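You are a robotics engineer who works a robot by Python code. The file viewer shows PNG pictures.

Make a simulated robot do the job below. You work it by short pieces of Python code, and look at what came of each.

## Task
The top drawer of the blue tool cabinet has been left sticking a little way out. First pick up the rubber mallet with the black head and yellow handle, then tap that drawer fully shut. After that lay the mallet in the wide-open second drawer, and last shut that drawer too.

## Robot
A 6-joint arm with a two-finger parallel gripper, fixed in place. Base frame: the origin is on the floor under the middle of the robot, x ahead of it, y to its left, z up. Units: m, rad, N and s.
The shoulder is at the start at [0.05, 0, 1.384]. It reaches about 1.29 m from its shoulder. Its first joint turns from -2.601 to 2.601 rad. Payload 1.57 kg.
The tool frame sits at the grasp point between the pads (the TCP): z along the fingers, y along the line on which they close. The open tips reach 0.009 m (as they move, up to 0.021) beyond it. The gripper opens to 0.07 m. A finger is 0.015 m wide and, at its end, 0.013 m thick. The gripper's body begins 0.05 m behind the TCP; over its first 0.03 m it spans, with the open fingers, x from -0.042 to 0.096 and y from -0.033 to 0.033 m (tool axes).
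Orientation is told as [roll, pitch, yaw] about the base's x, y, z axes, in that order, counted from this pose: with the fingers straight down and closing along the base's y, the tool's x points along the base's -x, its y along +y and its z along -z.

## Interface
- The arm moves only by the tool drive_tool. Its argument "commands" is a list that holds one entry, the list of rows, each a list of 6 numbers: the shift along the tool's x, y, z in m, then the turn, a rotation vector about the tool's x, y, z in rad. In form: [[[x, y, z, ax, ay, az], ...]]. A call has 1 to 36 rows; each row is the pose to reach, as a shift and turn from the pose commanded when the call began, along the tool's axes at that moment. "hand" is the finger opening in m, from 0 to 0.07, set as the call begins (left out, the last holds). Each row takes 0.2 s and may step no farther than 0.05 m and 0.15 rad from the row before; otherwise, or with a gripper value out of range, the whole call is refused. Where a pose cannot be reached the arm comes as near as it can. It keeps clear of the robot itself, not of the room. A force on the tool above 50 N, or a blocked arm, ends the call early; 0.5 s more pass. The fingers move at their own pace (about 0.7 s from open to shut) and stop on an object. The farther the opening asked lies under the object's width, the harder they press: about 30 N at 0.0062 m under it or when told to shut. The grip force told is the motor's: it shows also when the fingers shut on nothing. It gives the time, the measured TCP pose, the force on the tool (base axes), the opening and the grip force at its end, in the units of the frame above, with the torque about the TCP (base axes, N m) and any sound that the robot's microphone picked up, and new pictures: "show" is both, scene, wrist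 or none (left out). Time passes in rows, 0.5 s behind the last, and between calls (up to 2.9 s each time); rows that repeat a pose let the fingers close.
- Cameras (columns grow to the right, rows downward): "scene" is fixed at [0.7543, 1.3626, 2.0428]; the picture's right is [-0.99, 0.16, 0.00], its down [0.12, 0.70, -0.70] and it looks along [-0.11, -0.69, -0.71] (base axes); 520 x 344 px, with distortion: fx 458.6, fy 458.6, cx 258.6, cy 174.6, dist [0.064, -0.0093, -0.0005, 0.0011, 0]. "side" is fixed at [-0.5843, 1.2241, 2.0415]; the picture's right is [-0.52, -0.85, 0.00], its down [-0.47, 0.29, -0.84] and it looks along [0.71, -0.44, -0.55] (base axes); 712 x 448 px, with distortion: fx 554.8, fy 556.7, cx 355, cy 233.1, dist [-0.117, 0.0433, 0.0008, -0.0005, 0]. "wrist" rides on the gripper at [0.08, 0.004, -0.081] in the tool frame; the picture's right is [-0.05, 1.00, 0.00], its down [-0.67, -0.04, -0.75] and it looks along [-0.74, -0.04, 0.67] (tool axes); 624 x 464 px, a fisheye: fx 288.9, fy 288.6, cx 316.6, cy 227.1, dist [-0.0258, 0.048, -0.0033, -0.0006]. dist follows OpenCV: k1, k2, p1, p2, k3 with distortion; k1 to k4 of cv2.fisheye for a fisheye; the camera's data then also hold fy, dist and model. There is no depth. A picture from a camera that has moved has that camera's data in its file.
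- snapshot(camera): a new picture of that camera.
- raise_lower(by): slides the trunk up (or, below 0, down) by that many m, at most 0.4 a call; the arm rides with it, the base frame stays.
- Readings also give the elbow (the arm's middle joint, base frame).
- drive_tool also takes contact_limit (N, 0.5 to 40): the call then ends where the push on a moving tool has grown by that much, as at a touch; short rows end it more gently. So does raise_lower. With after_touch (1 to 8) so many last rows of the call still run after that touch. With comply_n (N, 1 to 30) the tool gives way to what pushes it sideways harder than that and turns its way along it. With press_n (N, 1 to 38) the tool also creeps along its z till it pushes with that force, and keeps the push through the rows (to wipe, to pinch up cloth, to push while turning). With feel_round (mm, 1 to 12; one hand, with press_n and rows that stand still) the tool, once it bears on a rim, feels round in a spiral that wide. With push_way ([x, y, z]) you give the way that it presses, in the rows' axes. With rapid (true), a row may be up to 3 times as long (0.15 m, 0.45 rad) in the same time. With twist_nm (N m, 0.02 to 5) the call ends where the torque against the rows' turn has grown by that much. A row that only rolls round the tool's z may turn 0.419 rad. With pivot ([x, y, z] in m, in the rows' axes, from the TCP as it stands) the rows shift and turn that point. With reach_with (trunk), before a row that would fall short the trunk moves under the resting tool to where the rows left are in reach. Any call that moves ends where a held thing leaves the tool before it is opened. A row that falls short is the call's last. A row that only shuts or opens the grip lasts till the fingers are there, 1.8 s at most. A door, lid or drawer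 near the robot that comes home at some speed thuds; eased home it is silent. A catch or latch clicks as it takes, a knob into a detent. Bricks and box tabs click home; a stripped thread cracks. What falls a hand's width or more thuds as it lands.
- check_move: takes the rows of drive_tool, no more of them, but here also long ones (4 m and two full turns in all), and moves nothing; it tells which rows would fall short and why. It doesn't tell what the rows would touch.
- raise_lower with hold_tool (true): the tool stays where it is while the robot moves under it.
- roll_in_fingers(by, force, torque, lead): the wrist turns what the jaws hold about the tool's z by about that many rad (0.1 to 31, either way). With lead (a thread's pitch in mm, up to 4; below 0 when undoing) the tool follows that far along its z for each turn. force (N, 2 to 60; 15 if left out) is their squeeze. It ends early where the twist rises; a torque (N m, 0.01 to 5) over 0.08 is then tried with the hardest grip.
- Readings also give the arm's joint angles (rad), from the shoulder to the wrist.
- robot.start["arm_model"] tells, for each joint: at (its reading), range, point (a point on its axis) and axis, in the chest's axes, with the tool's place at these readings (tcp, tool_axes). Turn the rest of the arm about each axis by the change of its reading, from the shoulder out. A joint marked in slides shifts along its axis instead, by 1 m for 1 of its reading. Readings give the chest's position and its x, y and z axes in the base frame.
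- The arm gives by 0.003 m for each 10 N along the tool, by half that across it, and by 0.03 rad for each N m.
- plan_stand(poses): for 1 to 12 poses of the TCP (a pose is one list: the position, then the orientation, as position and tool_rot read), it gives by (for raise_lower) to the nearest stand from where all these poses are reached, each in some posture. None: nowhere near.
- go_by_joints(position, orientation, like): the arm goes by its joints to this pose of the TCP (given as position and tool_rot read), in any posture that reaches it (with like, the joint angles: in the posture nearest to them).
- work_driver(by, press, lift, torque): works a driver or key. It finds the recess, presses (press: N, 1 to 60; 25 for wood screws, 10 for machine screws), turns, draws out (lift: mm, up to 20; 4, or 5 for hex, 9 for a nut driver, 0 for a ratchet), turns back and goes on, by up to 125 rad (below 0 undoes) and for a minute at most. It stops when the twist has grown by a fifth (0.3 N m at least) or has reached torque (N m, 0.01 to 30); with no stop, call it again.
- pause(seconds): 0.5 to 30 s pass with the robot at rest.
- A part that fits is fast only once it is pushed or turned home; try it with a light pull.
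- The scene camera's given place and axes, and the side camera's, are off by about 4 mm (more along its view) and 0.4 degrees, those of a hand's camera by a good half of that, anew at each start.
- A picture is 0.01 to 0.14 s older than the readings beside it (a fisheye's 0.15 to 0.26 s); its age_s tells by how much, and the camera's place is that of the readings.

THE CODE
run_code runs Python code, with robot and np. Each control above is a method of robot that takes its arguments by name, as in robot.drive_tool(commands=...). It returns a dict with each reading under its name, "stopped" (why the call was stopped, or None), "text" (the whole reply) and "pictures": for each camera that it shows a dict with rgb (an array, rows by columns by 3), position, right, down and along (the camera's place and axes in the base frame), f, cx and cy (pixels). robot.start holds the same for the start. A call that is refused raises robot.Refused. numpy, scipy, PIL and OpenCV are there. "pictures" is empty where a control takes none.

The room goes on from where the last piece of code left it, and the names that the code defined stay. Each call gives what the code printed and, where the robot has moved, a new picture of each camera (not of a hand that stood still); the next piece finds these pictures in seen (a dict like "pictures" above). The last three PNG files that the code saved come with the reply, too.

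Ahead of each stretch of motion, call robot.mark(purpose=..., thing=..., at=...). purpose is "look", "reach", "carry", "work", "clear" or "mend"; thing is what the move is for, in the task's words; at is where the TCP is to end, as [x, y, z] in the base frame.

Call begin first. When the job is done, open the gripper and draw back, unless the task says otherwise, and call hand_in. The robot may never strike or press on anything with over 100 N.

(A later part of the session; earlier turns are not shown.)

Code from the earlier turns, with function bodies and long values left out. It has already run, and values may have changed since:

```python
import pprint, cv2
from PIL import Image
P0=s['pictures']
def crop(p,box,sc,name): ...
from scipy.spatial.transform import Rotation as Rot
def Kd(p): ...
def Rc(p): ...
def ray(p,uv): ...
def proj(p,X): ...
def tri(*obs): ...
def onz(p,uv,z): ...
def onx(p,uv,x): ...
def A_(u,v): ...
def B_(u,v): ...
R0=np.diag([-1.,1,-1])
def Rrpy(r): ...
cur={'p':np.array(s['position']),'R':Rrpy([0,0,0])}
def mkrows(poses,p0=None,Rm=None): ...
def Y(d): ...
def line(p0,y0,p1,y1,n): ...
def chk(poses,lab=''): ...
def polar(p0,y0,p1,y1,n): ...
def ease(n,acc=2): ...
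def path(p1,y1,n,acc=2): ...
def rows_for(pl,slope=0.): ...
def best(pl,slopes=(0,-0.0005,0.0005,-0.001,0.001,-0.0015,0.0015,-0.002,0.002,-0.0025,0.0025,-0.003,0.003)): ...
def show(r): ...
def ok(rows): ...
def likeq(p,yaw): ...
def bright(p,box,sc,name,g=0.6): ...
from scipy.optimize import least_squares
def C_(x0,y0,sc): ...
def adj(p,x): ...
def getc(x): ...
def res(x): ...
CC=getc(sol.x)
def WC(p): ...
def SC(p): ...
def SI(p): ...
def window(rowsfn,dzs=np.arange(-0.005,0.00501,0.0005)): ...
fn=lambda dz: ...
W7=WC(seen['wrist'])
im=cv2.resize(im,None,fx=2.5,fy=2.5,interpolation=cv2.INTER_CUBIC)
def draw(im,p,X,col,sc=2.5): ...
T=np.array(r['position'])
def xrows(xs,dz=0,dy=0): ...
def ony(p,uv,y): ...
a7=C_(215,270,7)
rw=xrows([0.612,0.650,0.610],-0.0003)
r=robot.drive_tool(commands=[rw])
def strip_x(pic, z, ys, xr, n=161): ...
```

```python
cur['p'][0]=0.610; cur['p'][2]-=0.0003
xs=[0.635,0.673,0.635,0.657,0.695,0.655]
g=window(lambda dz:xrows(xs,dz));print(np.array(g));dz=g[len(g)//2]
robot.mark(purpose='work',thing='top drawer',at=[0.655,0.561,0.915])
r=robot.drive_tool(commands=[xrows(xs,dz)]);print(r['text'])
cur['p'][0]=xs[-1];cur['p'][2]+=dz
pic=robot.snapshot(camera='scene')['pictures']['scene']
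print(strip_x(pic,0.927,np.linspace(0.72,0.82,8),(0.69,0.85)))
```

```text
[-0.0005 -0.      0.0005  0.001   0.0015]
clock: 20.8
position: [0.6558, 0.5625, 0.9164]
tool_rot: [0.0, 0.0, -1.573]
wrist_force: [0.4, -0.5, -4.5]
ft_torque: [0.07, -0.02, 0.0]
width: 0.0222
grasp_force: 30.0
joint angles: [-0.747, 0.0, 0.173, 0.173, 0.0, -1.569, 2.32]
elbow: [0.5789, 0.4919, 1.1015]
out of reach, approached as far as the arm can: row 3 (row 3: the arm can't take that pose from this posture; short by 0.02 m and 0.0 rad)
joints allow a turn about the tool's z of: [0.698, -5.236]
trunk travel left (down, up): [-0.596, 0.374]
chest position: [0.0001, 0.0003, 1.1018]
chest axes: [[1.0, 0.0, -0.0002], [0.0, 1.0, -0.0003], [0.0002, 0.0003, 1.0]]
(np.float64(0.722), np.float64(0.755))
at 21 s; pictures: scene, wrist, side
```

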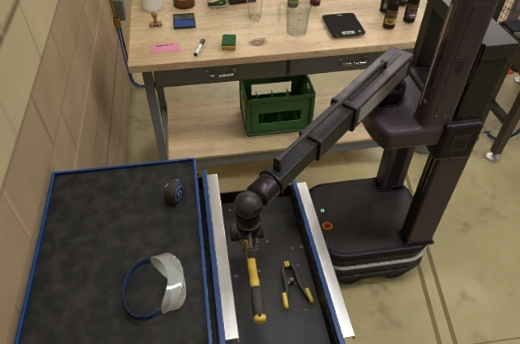

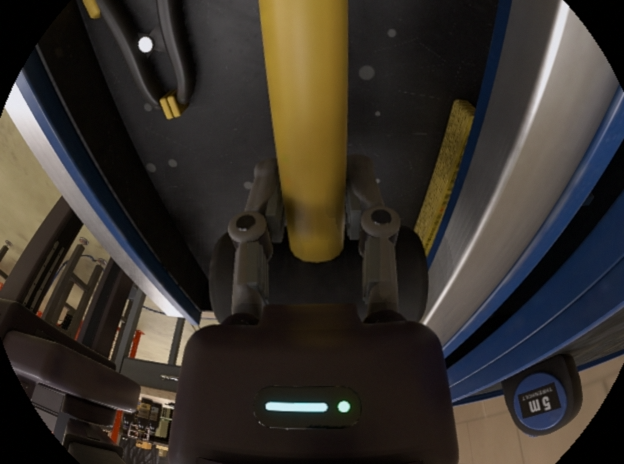

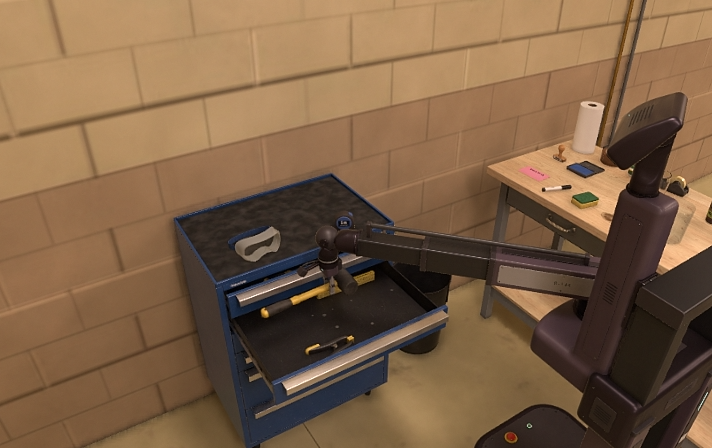

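```python
cur['p']=np.array(r['position']);cur['yaw']=np.degrees(r['tool_rot'][2])
xs=[0.642,0.690,0.660]
fine=np.arange(-0.004,0.00401,0.00025)
g=window(lambda dz:xrows(xs,dz),fine);print(np.array(g));dz=g[len(g)//2]
robot.mark(purpose='work',thing='top drawer',at=[0.660,0.561,0.915])
r=robot.drive_tool(commands=[xrows(xs,dz)]);print(r['text'])
pic=robot.snapshot(camera='scene')['pictures']['scene']
print(strip_x(pic,0.927,np.linspace(0.72,0.82,8),(0.69,0.85)))
```

```text
[-0.0027 -0.0025 -0.0022 -0.002  -0.0017 -0.0015 -0.0012 -0.001  -0.0007 -0.0005 -0.0002  0.      0.0003  0.0005  0.0008  0.001 ]
clock: 21.9
position: [0.6598, 0.5612, 0.9169]
tool_rot: [0.002, 0.0, -1.573]
wrist_force: [0.4, 0.6, -4.3]
ft_torque: [0.05, 0.01, 0.02]
width: 0.0222
grasp_force: 29.7
joint angles: [-0.745, 0.0, 0.173, 0.173, -0.002, -1.569, 2.316]
elbow: [0.5865, 0.4911, 1.1005]
joints allow a turn about the tool's z of: [0.698, -5.236]
trunk travel left (down, up): [-0.596, 0.374]
chest position: [0.0005, 0.0002, 1.1018]
chest axes: [[1.0, 0.0, -0.0006], [0.0, 1.0, -0.0002], [0.0006, 0.0002, 1.0]]
(np.float64(0.737), np.float64(0.77))
at 22 s; pictures: scene, wrist, side
```

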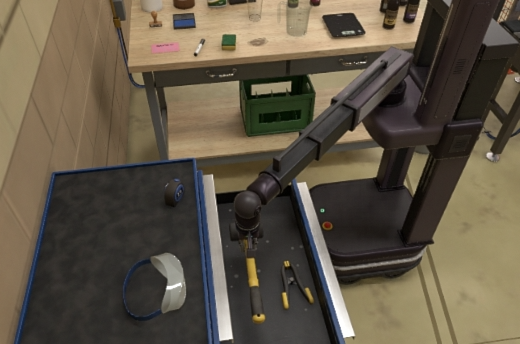

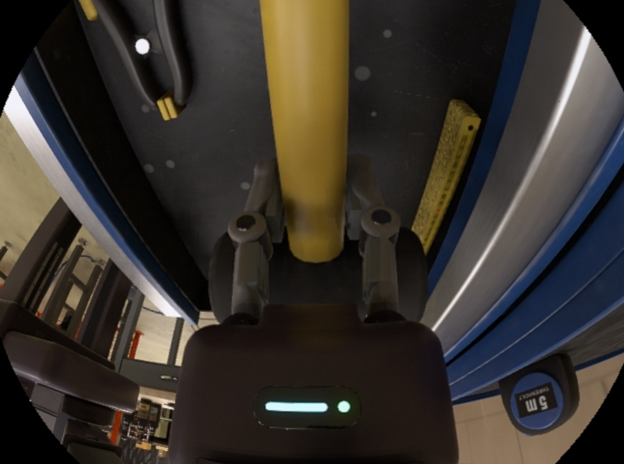

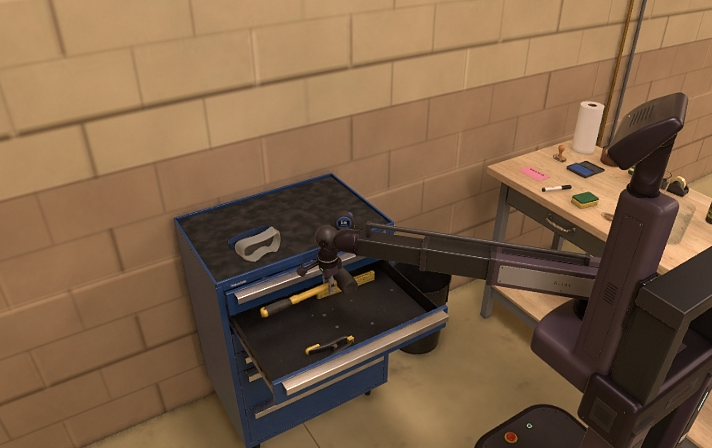

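```python
cur['p']=np.array([0.660,cur['p'][1],cur['p'][2]+dz])
xs=[0.673,0.714,0.680,0.660]
g=window(lambda dz:xrows(xs,dz),fine);print(np.array(g));dz=g[len(g)//2]
robot.mark(purpose='work',thing='top drawer',at=[0.660,0.561,0.915])
r=robot.drive_tool(commands=[xrows(xs,dz)]);print(r['text'])
pic=robot.snapshot(camera='scene')['pictures']['scene'];pic2=robot.snapshot(camera='side')['pictures']['side']
print(strip_x(pic,0.927,np.linspace(0.72,0.82,8),(0.69,0.85)))
bright(pic2,(205,215,410,350),7,'a.png',0.7)
```

```text
[-0.0027 -0.0025 -0.0022 -0.002  -0.0017 -0.0015 -0.0012 -0.001  -0.0007 -0.0005 -0.0002  0.      0.0003  0.0005  0.0008  0.001   0.0013]
clock: 23.6
position: [0.6582, 0.5585, 0.9171]
tool_rot: [0.0, 0.0, -1.573]
wrist_force: [-1.0, 0.2, -4.9]
ft_torque: [0.07, 0.01, -0.02]
width: 0.0222
grasp_force: 30.2
joint angles: [-0.744, 0.0, 0.173, 0.173, 0.0, -1.569, 2.316]
elbow: [0.5835, 0.4903, 1.1019]
joints allow a turn about the tool's z of: [0.698, -5.236]
trunk travel left (down, up): [-0.596, 0.374]
chest position: [0.0002, 0.0001, 1.1025]
chest axes: [[1.0, 0.0, -0.0003], [0.0, 1.0, -0.0003], [0.0003, 0.0003, 1.0]]
heard: click
(np.float64(0.756), np.float64(0.7889999999999999))
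at 24 s; pictures: scene, wrist, side, a.png
```

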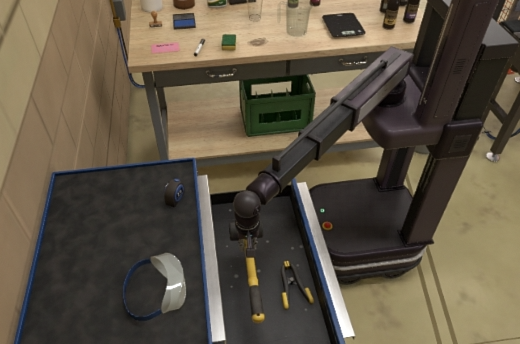

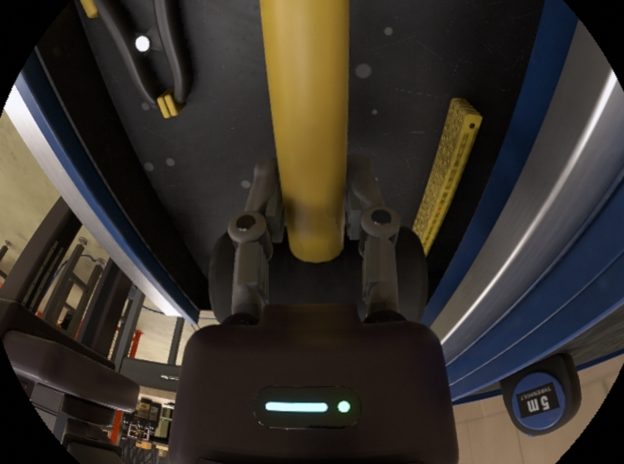

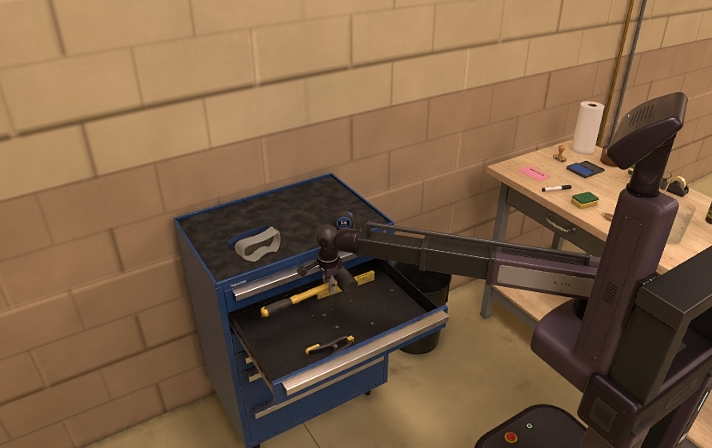

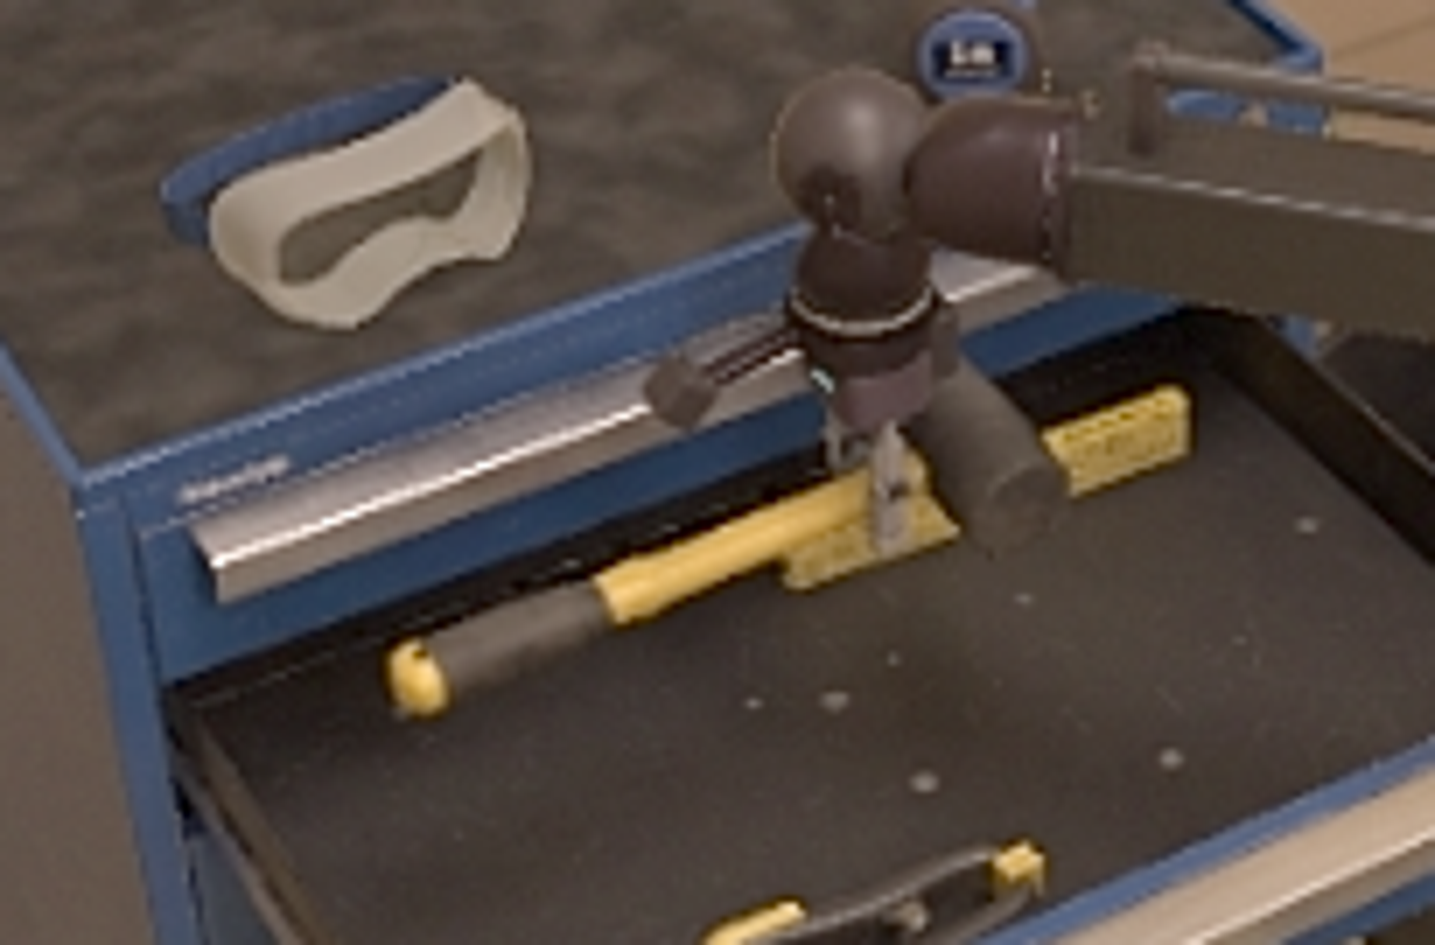

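```python
S9=seen
robot.mark(purpose='carry',thing='rubber mallet',at=[0.659,0.56,0.784])
r=robot.raise_lower(by=-0.122);show(r)
if r['stopped'] is None:
    r=robot.raise_lower(by=-0.016,contact_limit=3.5);print(r['text'])
```

```text
{'stopped': None, 'clock': 25.6, 'position': [0.6587, 0.5585, 0.7942], 'tool_rot': [0.0, 0.0, -1.573], 'wrist_force': [0.0, 0.6, -5.6], 'ft_torque': [0.06, -0.01, 0.0], 'width': 0.0222, 'grasp_force': 30.2, 'joint angles': [-0.744, 0.0, 0.173, 0.173, 0.0, -1.569, 2.314], 'chest position': [0.0009, 0.0, 0.9813]}
clock: 27.0
position: [0.6571, 0.5576, 0.7873]
tool_rot: [0.002, 0.0, -1.573]
wrist_force: [-0.5, -0.2, -4.1]
ft_torque: [0.09, 0.0, 0.02]
width: 0.0222
grasp_force: 30.2
joint angles: [-0.742, 0.0, 0.173, 0.173, 0.0, -1.571, 2.314]
elbow: [0.5831, 0.4891, 0.9717]
trunk travel left (down, up): [-0.467, 0.503]
chest position: [0.0005, 0.0012, 0.9727]
chest axes: [[1.0, 0.0, 0.0002], [0.0, 1.0, 0.0002], [-0.0002, -0.0002, 1.0]]
stopped: the force on the tool changed by as much as was asked; the commanded pose is now the measured one
at 27 s; pictures: scene, wrist, side
```

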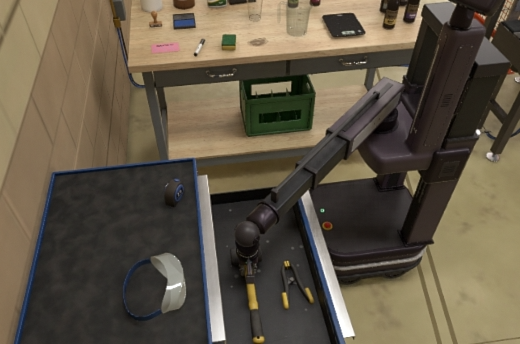

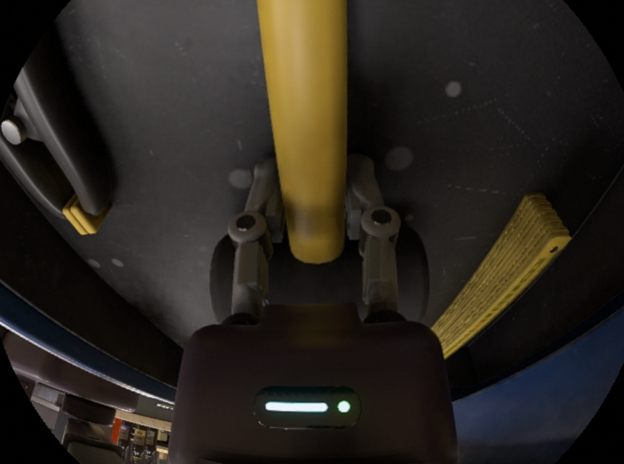

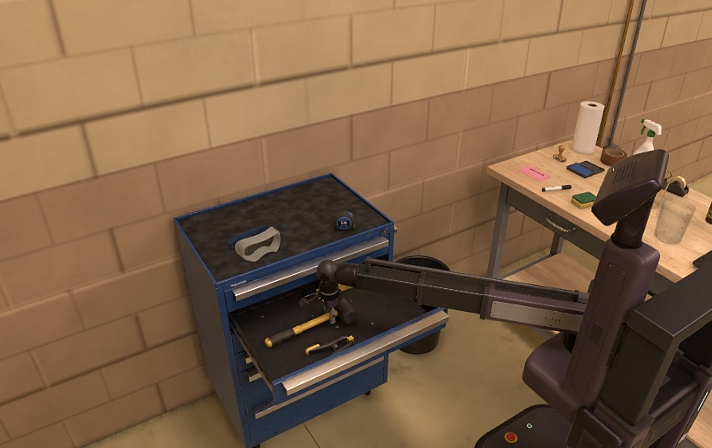

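```python
robot.mark(purpose='clear',thing='rubber mallet',at=[0.657,0.558,0.868])
r=robot.drive_tool(commands=[[[0,0,0,0,0,0]]],hand=0.044);show(r)
if r['width']>0.038:
    r=robot.raise_lower(by=0.082);print(r['text'])
```

```text
{'stopped': None, 'clock': 28.4, 'position': [0.6591, 0.5587, 0.7854], 'tool_rot': [0.002, 0.0, -1.571], 'wrist_force': [0.3, 0.0, -0.5], 'ft_torque': [0.05, 0.02, 0.01], 'width': 0.0441, 'grasp_force': 0.1, 'joint angles': [-0.742, 0.0, 0.173, 0.173, 0.0, -1.569, 2.314], 'chest position': [-0.0008, 0.0, 0.9712]}
clock: 29.9
position: [0.6582, 0.5601, 0.867]
tool_rot: [0.002, 0.0, -1.571]
wrist_force: [1.2, 0.4, 0.5]
ft_torque: [-0.01, -0.04, 0.0]
width: 0.0441
grasp_force: 0.0
joint angles: [-0.742, 0.0, 0.173, 0.173, 0.0, -1.569, 2.314]
elbow: [0.5858, 0.4921, 1.0577]
trunk travel left (down, up): [-0.549, 0.421]
chest position: [-0.0003, 0.0003, 1.0533]
chest axes: [[1.0, 0.0, 0.0], [0.0, 1.0, -0.0001], [0.0, 0.0001, 1.0]]
at 30 s; pictures: scene, wrist, side
```

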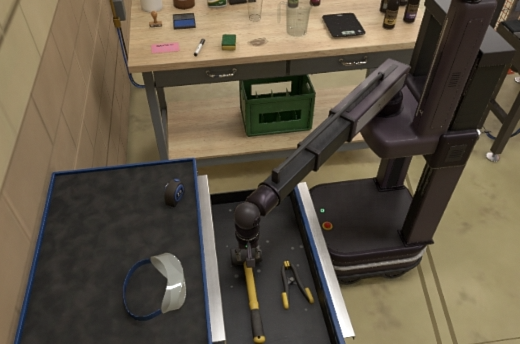

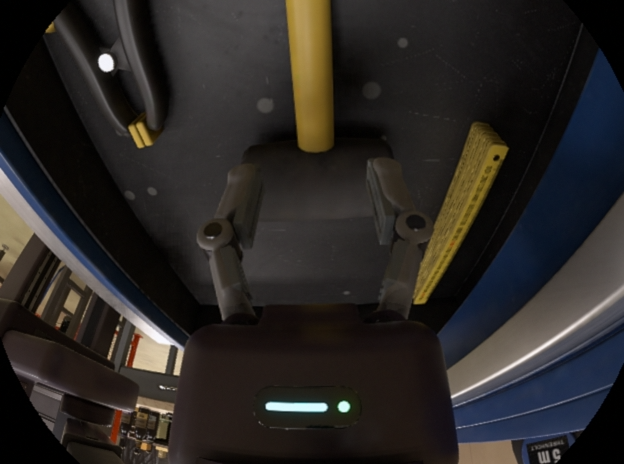

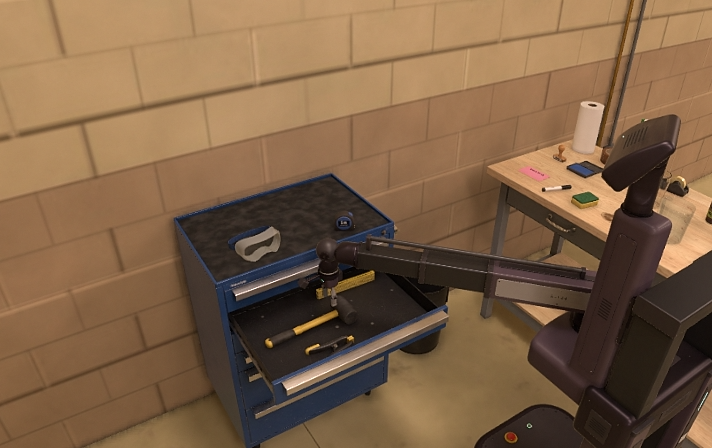

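```python
am=robot.start['arm_model']
def fk(q,chest):
    Rm=np.eye(3);t=np.zeros(3)
    for i in range(7):
        a=np.array(am['axis'][i]);d=q[i]-am['at'][i]
        if np.linalg.norm(a)==0: continue
        a=a/np.linalg.norm(a)
        if am['slides'][i]: t=t+Rm@(a*d)
        else:
            Ri=Rot.from_rotvec(a*d).as_matrix();pt=np.array(am['point'][i]);t=t+Rm@(pt-Ri@pt);Rm=Rm@Ri
    return np.array(chest)+Rm@np.array(am['tcp'])+t,Rm@np.array(am['tool_axes']).T
q0=np.array(r['joint angles']);ch=np.array(r['chest position'])
print(fk(q0,ch)[0],r['position'])
Rp=Rot.from_euler('y',-np.radians(45)).as_matrix()@Y(-90);print(Rp)
rpy=Rot.from_matrix(Rp@R0.T).as_euler('xyz');print(rpy)
def ik(xy,Rt,qi):
    def f(x):
        q=[x[0],0,x[1],x[1],x[2],x[3],x[4]];P,Rm=fk(q,ch)
        return np.r_[P[:2]-xy,Rot.from_matrix(Rm.T@Rt).as_rotvec()]
    x=least_squares(f,[qi[0],qi[2],qi[4],qi[5],qi[6]]).x;return np.array([x[0],0,x[1],x[1],x[2],x[3],x[4]])
q1=ik([0.35,0.55],Rp,q0);q2=ik([0.735,0.55],Rp,q1);print(q1,fk(q1,ch)[0],q2,fk(q2,ch)[0])
for t in np.linspace(0,1,11):
    P,Rm=fk(q0+(q1-q0)*t,ch)
    tips=[P+Rm@np.array([0,sy*0.035,0.019]) for sy in (-1,1)]
    print(round(t,1),P,tips[0],tips[1],P+Rm@np.array([0.1,0,-0.07]))
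Pp=fk(q1,ch)[0]
print(robot.plan_stand(poses=[[*map(float,Pp),*map(float,rpy)]])['text'])
```

```text
[0.6592 0.5587 0.8673] [0.6582, 0.5601, 0.867]
[[-0.      0.7071  0.7071]
 [ 1.      0.      0.    ]
 [-0.      0.7071 -0.7071]]
[ 0.7854 -0.     -1.5708]
[-1.2736  0.      0.0474  0.0474 -0.7631 -1.3621  2.9281] [0.35   0.55   0.9219] [-0.7822  0.      0.15    0.15   -0.614  -1.0451  2.5229] [0.735  0.55   0.9218]
0.0 [0.6592 0.5587 0.8673] [0.6242 0.5588 0.8483] [0.6942 0.5587 0.8483] [0.6593 0.6586 0.9374]
0.1 [0.6239 0.5652 0.8679] [0.5903 0.5647 0.8465] [0.6602 0.5642 0.8514] [0.62   0.6677 0.934 ]
0.2 [0.5896 0.5696 0.8696] [0.5577 0.5686 0.8459] [0.6269 0.568  0.8559] [0.5816 0.6741 0.9322]
0.3 [0.5563 0.5722 0.8725] [0.5262 0.5708 0.8464] [0.5945 0.5702 0.8617] [0.5439 0.6781 0.9319]
0.4 [0.5239 0.5731 0.8766] [0.4961 0.5713 0.8482] [0.5629 0.5709 0.8688] [0.507  0.6798 0.9333]
0.5 [0.4926 0.5724 0.8817] [0.4671 0.5704 0.8511] [0.5321 0.5703 0.8771] [0.471  0.6794 0.9362]
0.6 [0.4623 0.5703 0.8878] [0.4394 0.5682 0.8553] [0.502  0.5685 0.8865] [0.4356 0.6771 0.9406]
0.7 [0.4329 0.567  0.895 ] [0.4128 0.565  0.8607] [0.4726 0.5655 0.8969] [0.4009 0.6729 0.9465]
0.8 [0.4044 0.5624 0.9031] [0.3872 0.5608 0.8672] [0.4439 0.5614 0.9082] [0.3669 0.667  0.9536]
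0.9 [0.3768 0.5567 0.9121] [0.3625 0.5558 0.8749] [0.4157 0.5562 0.9204] [0.3334 0.6593 0.962 ]
1.0 [0.35   0.55   0.9219] [0.3387 0.55   0.8837] [0.3882 0.55   0.9332] [0.3005 0.65   0.9714]
by: 0.0
at 30 s; pictures: scene, wrist, side
```

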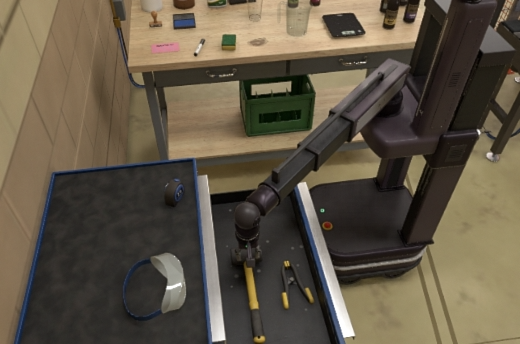

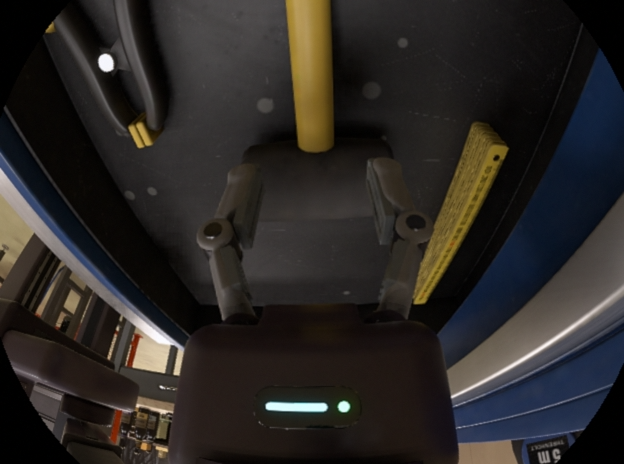

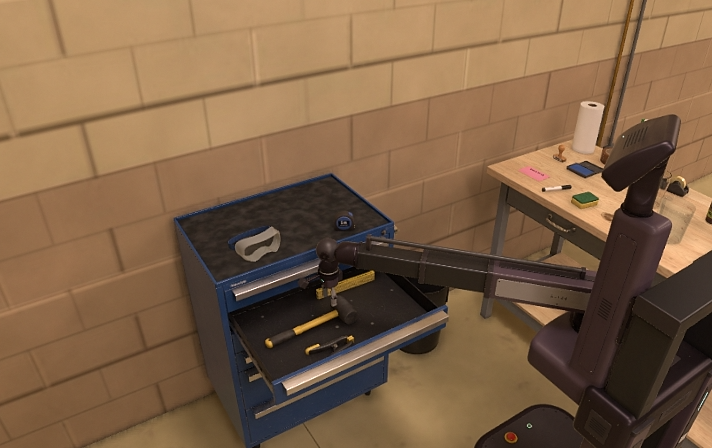

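```python
Rp=Rot.from_euler('y',-np.radians(45)).as_matrix()@Y(-82)
rpy=Rot.from_matrix(Rp@R0.T).as_euler('xyz')
q1=ik([0.348,0.55],Rp,q0);Pp=fk(q1,ch)[0];print(q1,Pp)
robot.mark(purpose='reach',thing='second drawer',at=[0.348,0.55,0.827])
r=robot.go_by_joints(position=[*map(float,Pp)],orientation=[*map(float,rpy)],like=[*map(float,q1)]);show(r)
if r['stopped'] is None and abs(r['position'][0]-0.348)<0.005:
    r=robot.raise_lower(by=float(0.828-Pp[2]));print(r['text'])
```

```text
[-1.2769  0.      0.0471  0.0471 -0.7636 -1.3644  2.7909] [0.348  0.55   0.9219]
{'stopped': None, 'clock': 32.9, 'position': [0.3481, 0.5497, 0.9205], 'tool_rot': [0.783, -0.103, -1.474], 'wrist_force': [0.8, -0.1, 0.2], 'ft_torque': [0.01, 0.01, 0.0], 'width': 0.0441, 'grasp_force': 0.2, 'joint angles': [-1.278, 0.0, 0.047, 0.047, -0.764, -1.368, 2.789], 'chest position': [-0.0005, 0.0002, 1.0533]}
clock: 34.5
position: [0.3479, 0.5498, 0.829]
tool_rot: [0.78, -0.096, -1.474]
wrist_force: [-1.2, 0.8, -0.3]
ft_torque: [0.01, 0.01, 0.02]
width: 0.0441
grasp_force: 0.0
joint angles: [-1.278, 0.0, 0.047, 0.047, -0.763, -1.365, 2.793]
elbow: [0.1867, 0.4533, 0.9617]
trunk travel left (down, up): [-0.455, 0.515]
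chest position: [-0.0006, 0.0004, 0.9597]
chest axes: [[1.0, 0.0, 0.0002], [0.0, 1.0, 0.0], [-0.0002, 0.0, 1.0]]
at 34 s; pictures: scene, wrist, side
```

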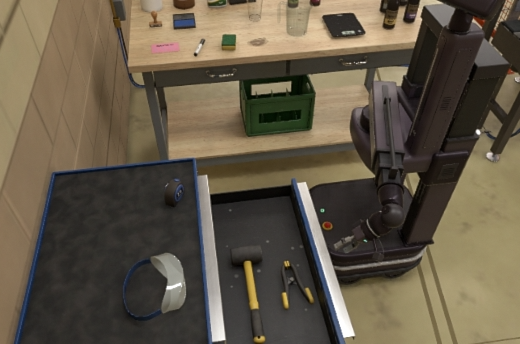

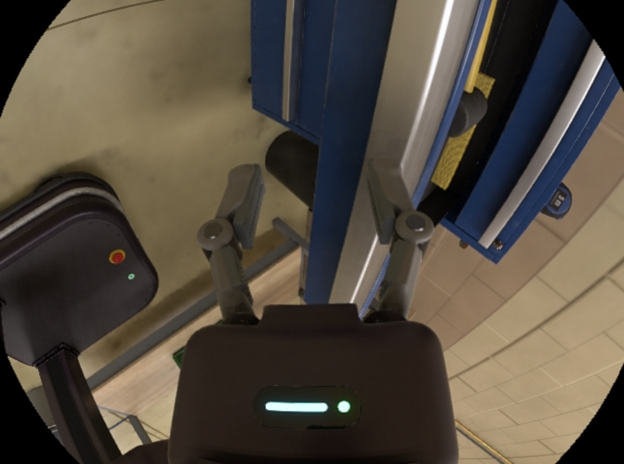

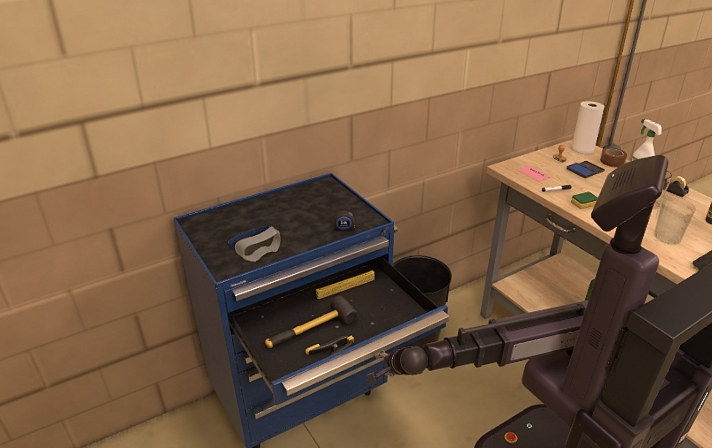

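```python
cur['p']=np.array(r['position']);cur['R']=Rp
steps=[0.003,0.005,0.006,0.007,0.008,0.008,0.011,0.015,0.02]+[0.025]*9+[0.021,0.016,0.011,0.006]
xs=cur['p'][0]+np.cumsum(steps);print(xs)
def prow(xs,off,sl): 
    L=xs[-1]-cur['p'][0]
    return mkrows([(np.array([x,cur['p'][1],cur['p'][2]+off+sl*(x-cur['p'][0])/L]),Rp) for x in xs],cur['p'],Rp)
offs=np.arange(-0.003,0.0031,0.001);sls=np.arange(-0.006,0.0061,0.001)
M=np.array([[ok(prow(xs,o,sl)) for sl in sls] for o in offs])
for o,m in zip(offs,M): print(f'{o:+.3f}',''.join('#' if k else '.' for k in m))
```

```text
[0.3509 0.3559 0.3619 0.3689 0.3769 0.3849 0.3959 0.4109 0.4309 0.4559 0.4809 0.5059 0.5309 0.5559 0.5809 0.6059 0.6309 0.6559 0.6769 0.6929 0.7039
 0.7099]
-0.003 .............
-0.002 .....#####...
-0.001 ....####.....
+0.000 ...####......
+0.001 ..####.......
+0.002 .###.........
+0.003 .............
at 34 s; pictures: scene, wrist, side
```

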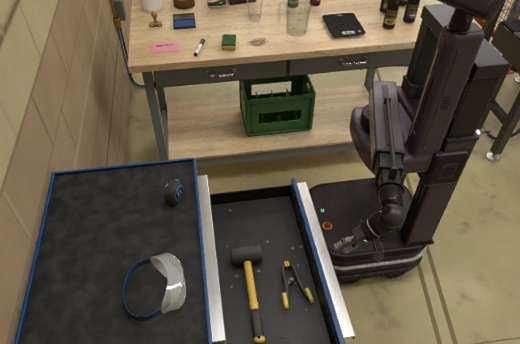

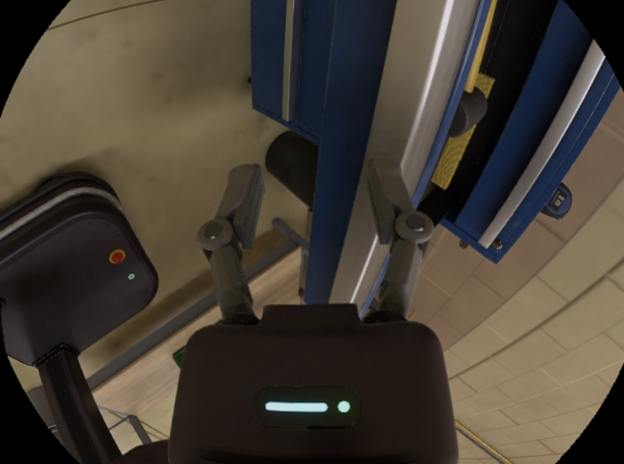

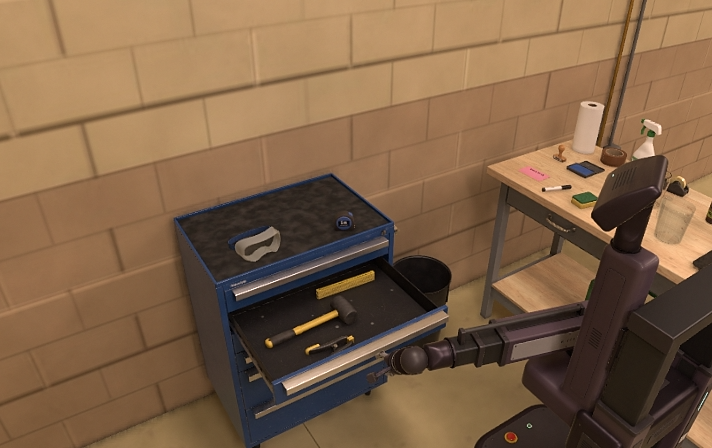

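```python
S10=seen
rw=prow(xs,0.0,-0.0012);print(ok(rw))
robot.mark(purpose='work',thing='second drawer',at=[0.71,0.55,0.828])
r=robot.drive_tool(commands=[rw],hand=0.0);print(r['text'])
pic=robot.snapshot(camera='scene')['pictures']['scene']
bright(pic,(170,160,330,344),6,'a.png',0.8)
```

```text
True
clock: 38.4
position: [0.6382, 0.5491, 0.8276]
tool_rot: [0.776, -0.098, -1.474]
wrist_force: [-1.7, -0.8, -1.6]
ft_torque: [-0.02, 0.07, -0.06]
width: 0.0
grasp_force: 24.3
joint angles: [-0.876, 0.0, 0.117, 0.117, -0.649, -1.105, 2.47]
elbow: [0.4425, 0.474, 0.9596]
out of reach, approached as far as the arm can: row 18 (row 18: the arm can't take that pose from this posture; short by 0.017 m and 0.0 rad)
joints allow a turn about the tool's z of: [0.524, -5.411]
trunk travel left (down, up): [-0.455, 0.515]
chest position: [-0.0007, 0.0005, 0.9597]
chest axes: [[1.0, 0.0, 0.0002], [0.0, 1.0, -0.0001], [-0.0002, 0.0001, 1.0]]
at 38 s; pictures: scene, wrist, side, a.png
```

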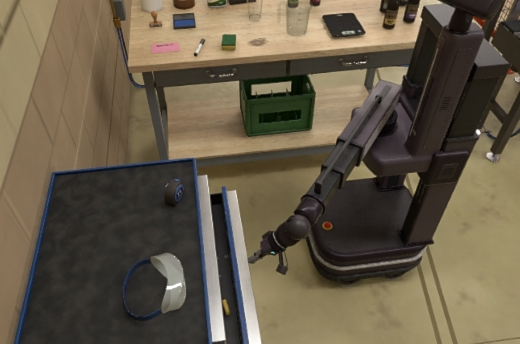

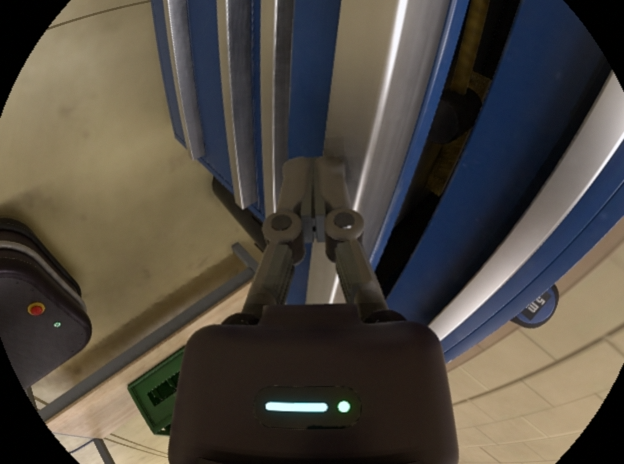

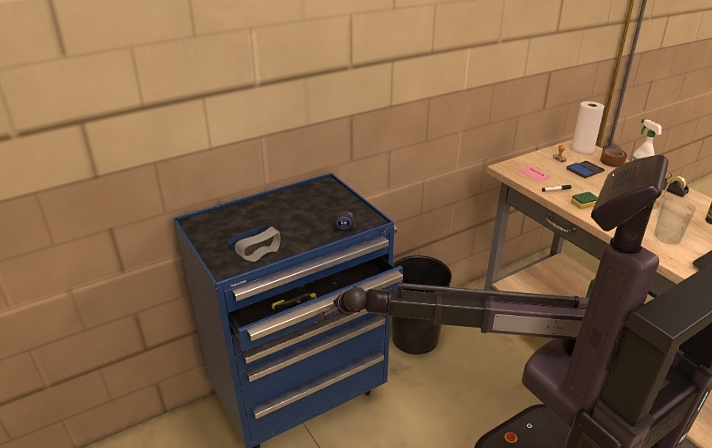

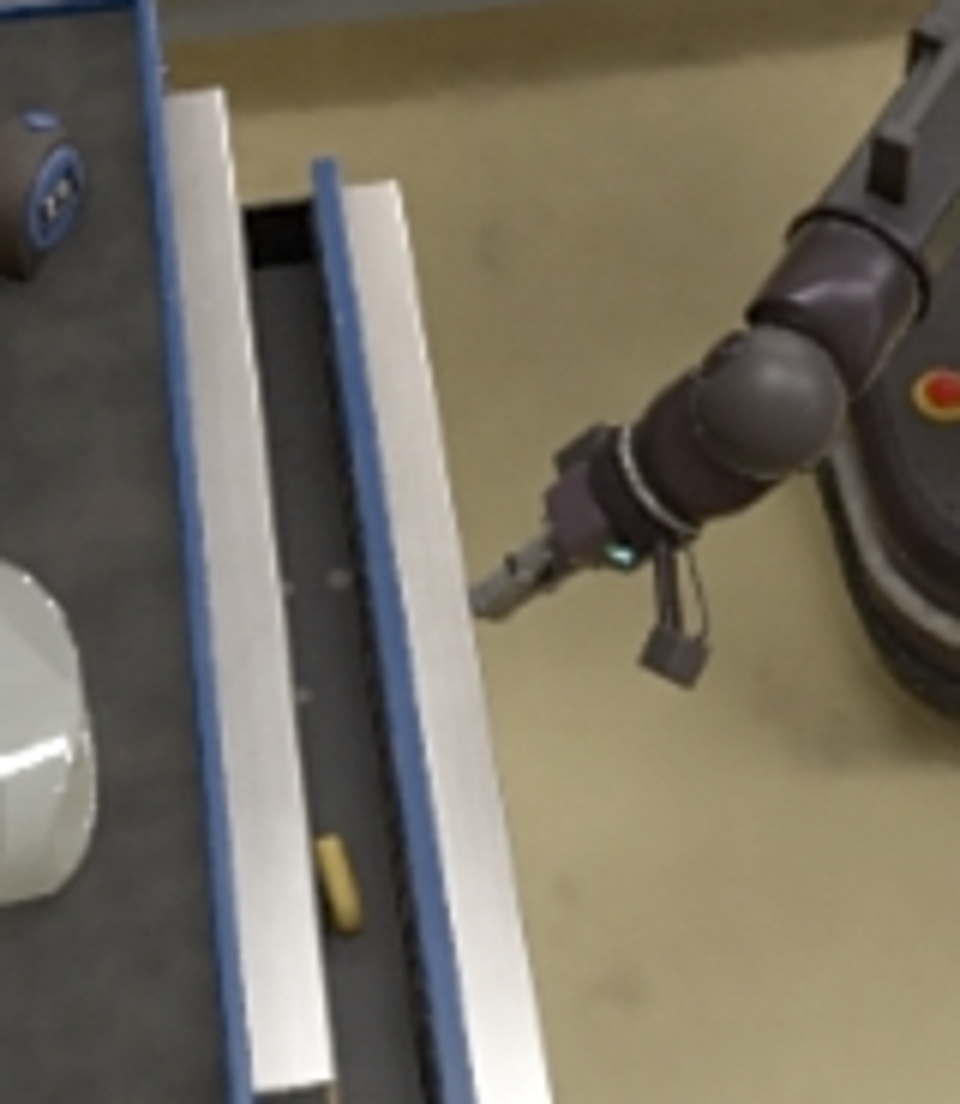

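```python
print(strip_x(pic,0.832,np.linspace(0.68,0.76,8),(0.62,0.72),201), 'start:',strip_x(S10['scene'],0.832,np.linspace(0.68,0.76,8),(0.385,0.46),151))
cur['p']=np.array(r['position'])
xs=cur['p'][0]+np.cumsum([0.008,0.015,0.018,0.018,0.014,0.010,0.007,0.004,0.003]);print(xs)
offs=np.arange(-0.003,0.0031,0.0005);sls=np.arange(-0.003,0.0031,0.0005)
M=np.array([[ok(prow(xs,o,sl)) for sl in sls] for o in offs])
for o,m in zip(offs,M): print(f'{o:+.4f}',''.join('#' if k else '.' for k in m))
```

```text
(np.float64(0.62), np.float64(0.6925)) start: (np.float64(0.404), np.float64(0.437))
[0.6462 0.6612 0.6792 0.6972 0.7112 0.7212 0.7282 0.7322 0.7352]
-0.0030 ....#########
-0.0025 ...##########
-0.0020 ..###########
-0.0015 ############.
-0.0010 ###########..
-0.0005 ##########...
+0.0000 #########....
+0.0005 ########.....
+0.0010 #######......
+0.0015 #####........
+0.0020 #............
+0.0025 .............
+0.0030 .............
at 38 s; pictures: scene, wrist, side
```

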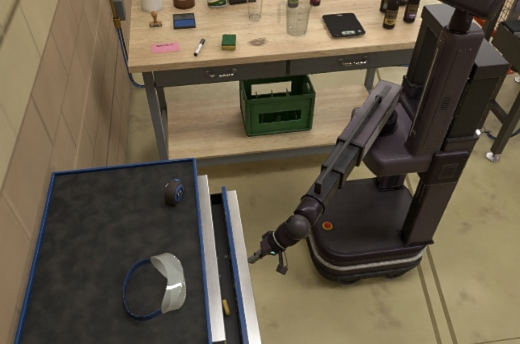

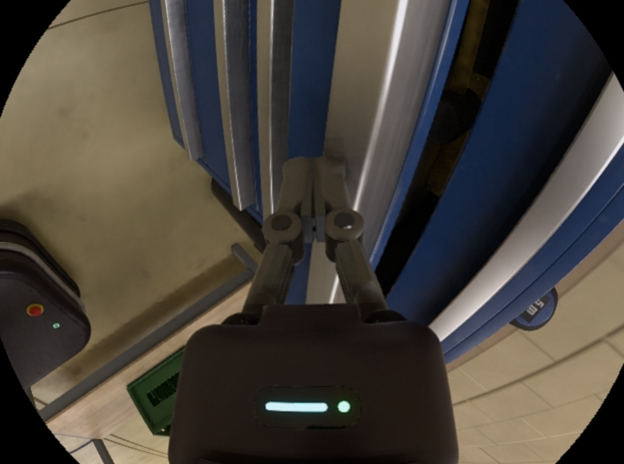

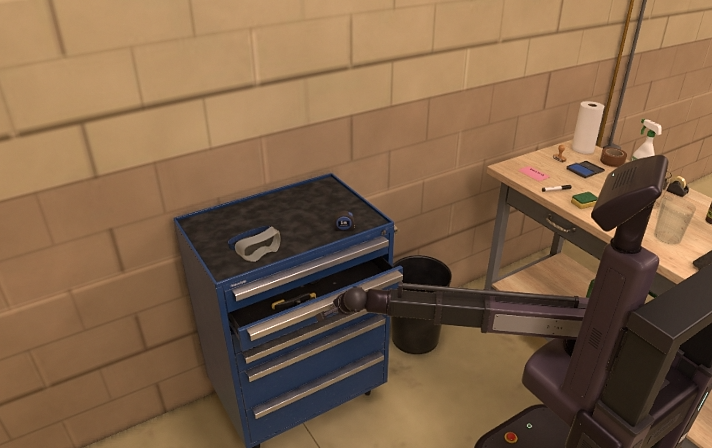

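```python
xs=cur['p'][0]+np.cumsum([0.008,0.015,0.018,0.018,0.014,0.010,0.007,0.005,0.004]);print(xs[-1])
rw=prow(xs,-0.001,-0.0005);print(ok(rw))
robot.mark(purpose='work',thing='second drawer',at=[float(xs[-1]),0.549,0.827])
r=robot.drive_tool(commands=[rw]);print(r['text'])
pic2=robot.snapshot(camera='side')['pictures']['side']
bright(pic2,(205,215,410,400),6,'a.png',0.7)
```

```text
0.7372
True
clock: 40.4
position: [0.7335, 0.5477, 0.827]
tool_rot: [0.776, -0.098, -1.474]
wrist_force: [-13.0, -3.6, -2.6]
ft_torque: [-0.01, 0.09, -0.16]
width: 0.0
grasp_force: 24.6
joint angles: [-0.78, 0.0, 0.148, 0.148, -0.609, -1.051, 2.382]
elbow: [0.5317, 0.4771, 0.9614]
joints allow a turn about the tool's z of: [0.524, -5.236]
trunk travel left (down, up): [-0.455, 0.515]
chest position: [-0.0011, 0.0003, 0.9597]
chest axes: [[1.0, 0.0, 0.0007], [0.0, 1.0, 0.0001], [-0.0007, -0.0001, 1.0]]
heard: click
at 40 s; pictures: scene, wrist, side, a.png
```

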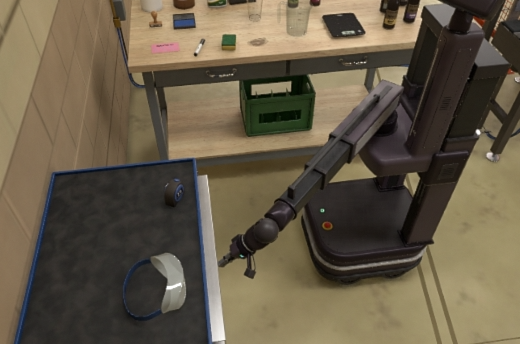

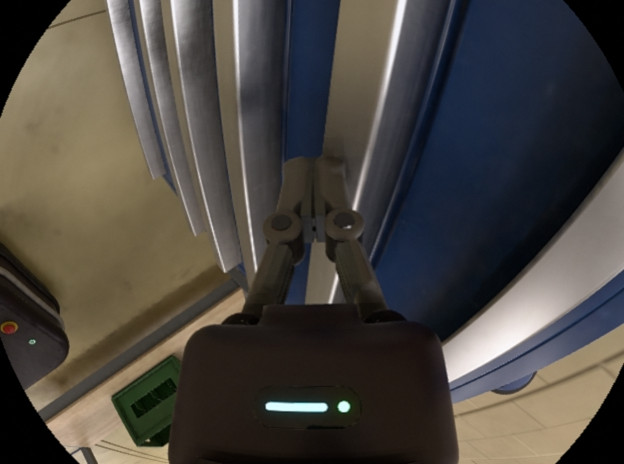

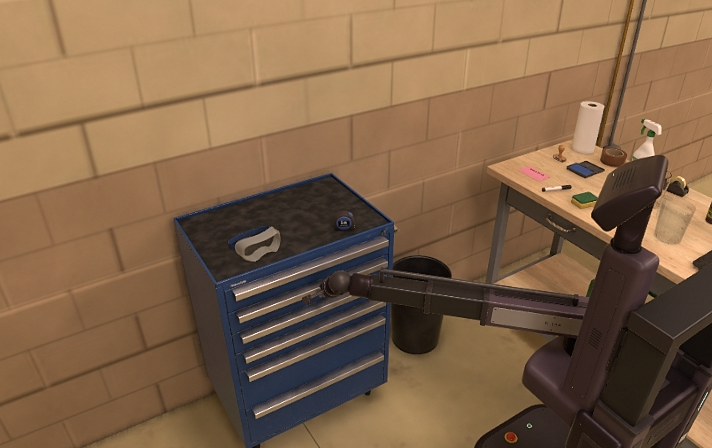

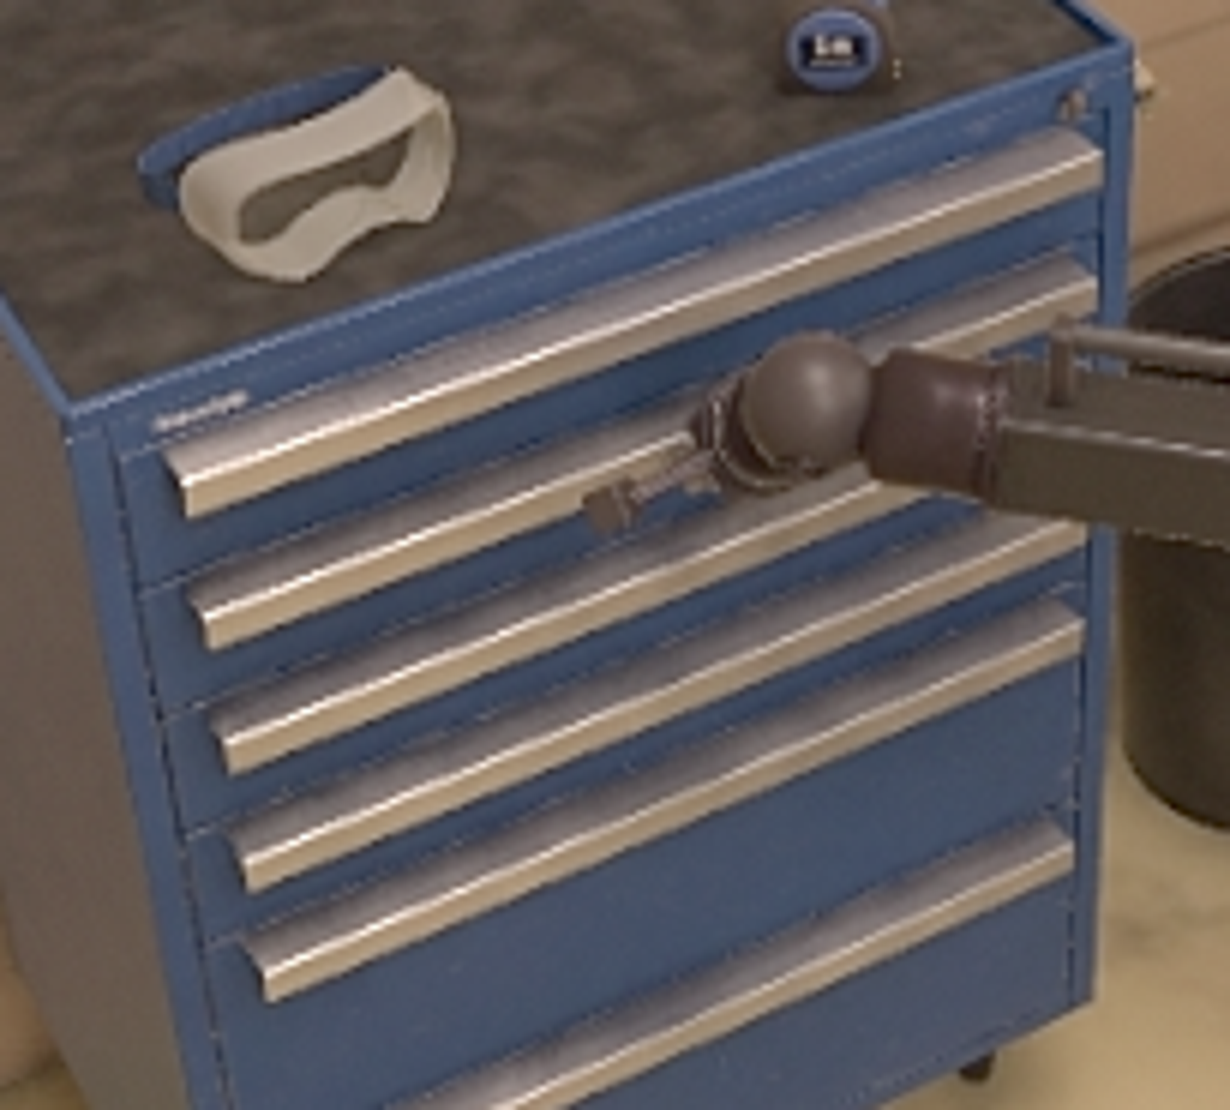

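```python
def go_x(steps,**kw):
    xs=cur['p'][0]+np.cumsum(steps)
    offs=np.arange(-0.003,0.0031,0.0005)
    g=[o for o in offs if ok(prow(xs,o,0.0))];o=g[len(g)//2];print(np.array(g))
    r=robot.drive_tool(commands=[prow(xs,o,0.0)],**kw);show(r)
    cur['p']=np.array(r['position']);return r
cur['p']=np.array([0.7372,0.549,0.826])
robot.mark(purpose='clear',thing='second drawer',at=[0.58,0.549,0.827])
r=go_x([-0.015,-0.025])
r=go_x([-0.02,-0.03,-0.03,-0.025,-0.012],hand=0.07)
pic=robot.snapshot(camera='scene')['pictures']['scene'];pic2=robot.snapshot(camera='side')['pictures']['side']
bright(pic2,(165,160,410,448),4,'a.png',0.7)
print(strip_x(pic,0.927,np.linspace(0.72,0.82,8),(0.69,0.85)))
```

```text
[-0.003  -0.0025 -0.002  -0.0015 -0.001  -0.0005  0.      0.0005  0.001 ]
{'stopped': None, 'clock': 41.2, 'position': [0.6987, 0.5476, 0.8285], 'tool_rot': [0.78, -0.098, -1.473], 'wrist_force': [-0.7, 0.0, 0.2], 'ft_torque': [0.02, 0.0, -0.03], 'width': 0.0, 'grasp_force': 24.3, 'joint angles': [-0.815, 0.0, 0.136, 0.136, -0.63, -1.065, 2.416], 'chest position': [-0.0006, 0.0004, 0.9598]}
[-0.0025 -0.002  -0.0015 -0.001  -0.0005  0.      0.0005  0.001   0.0015  0.002 ]
{'stopped': None, 'clock': 43.1, 'position': [0.5832, 0.5488, 0.829], 'tool_rot': [0.78, -0.096, -1.473], 'wrist_force': [0.1, 0.0, 0.3], 'ft_torque': [-0.01, -0.01, -0.02], 'width': 0.0696, 'grasp_force': 0.1, 'joint angles': [-0.941, 0.0, 0.099, 0.099, -0.677, -1.141, 2.527], 'chest position': [-0.0006, 0.0005, 0.9598]}
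(np.float64(0.69), np.float64(0.7889999999999999))
at 43 s; pictures: scene, wrist, side, a.png
```

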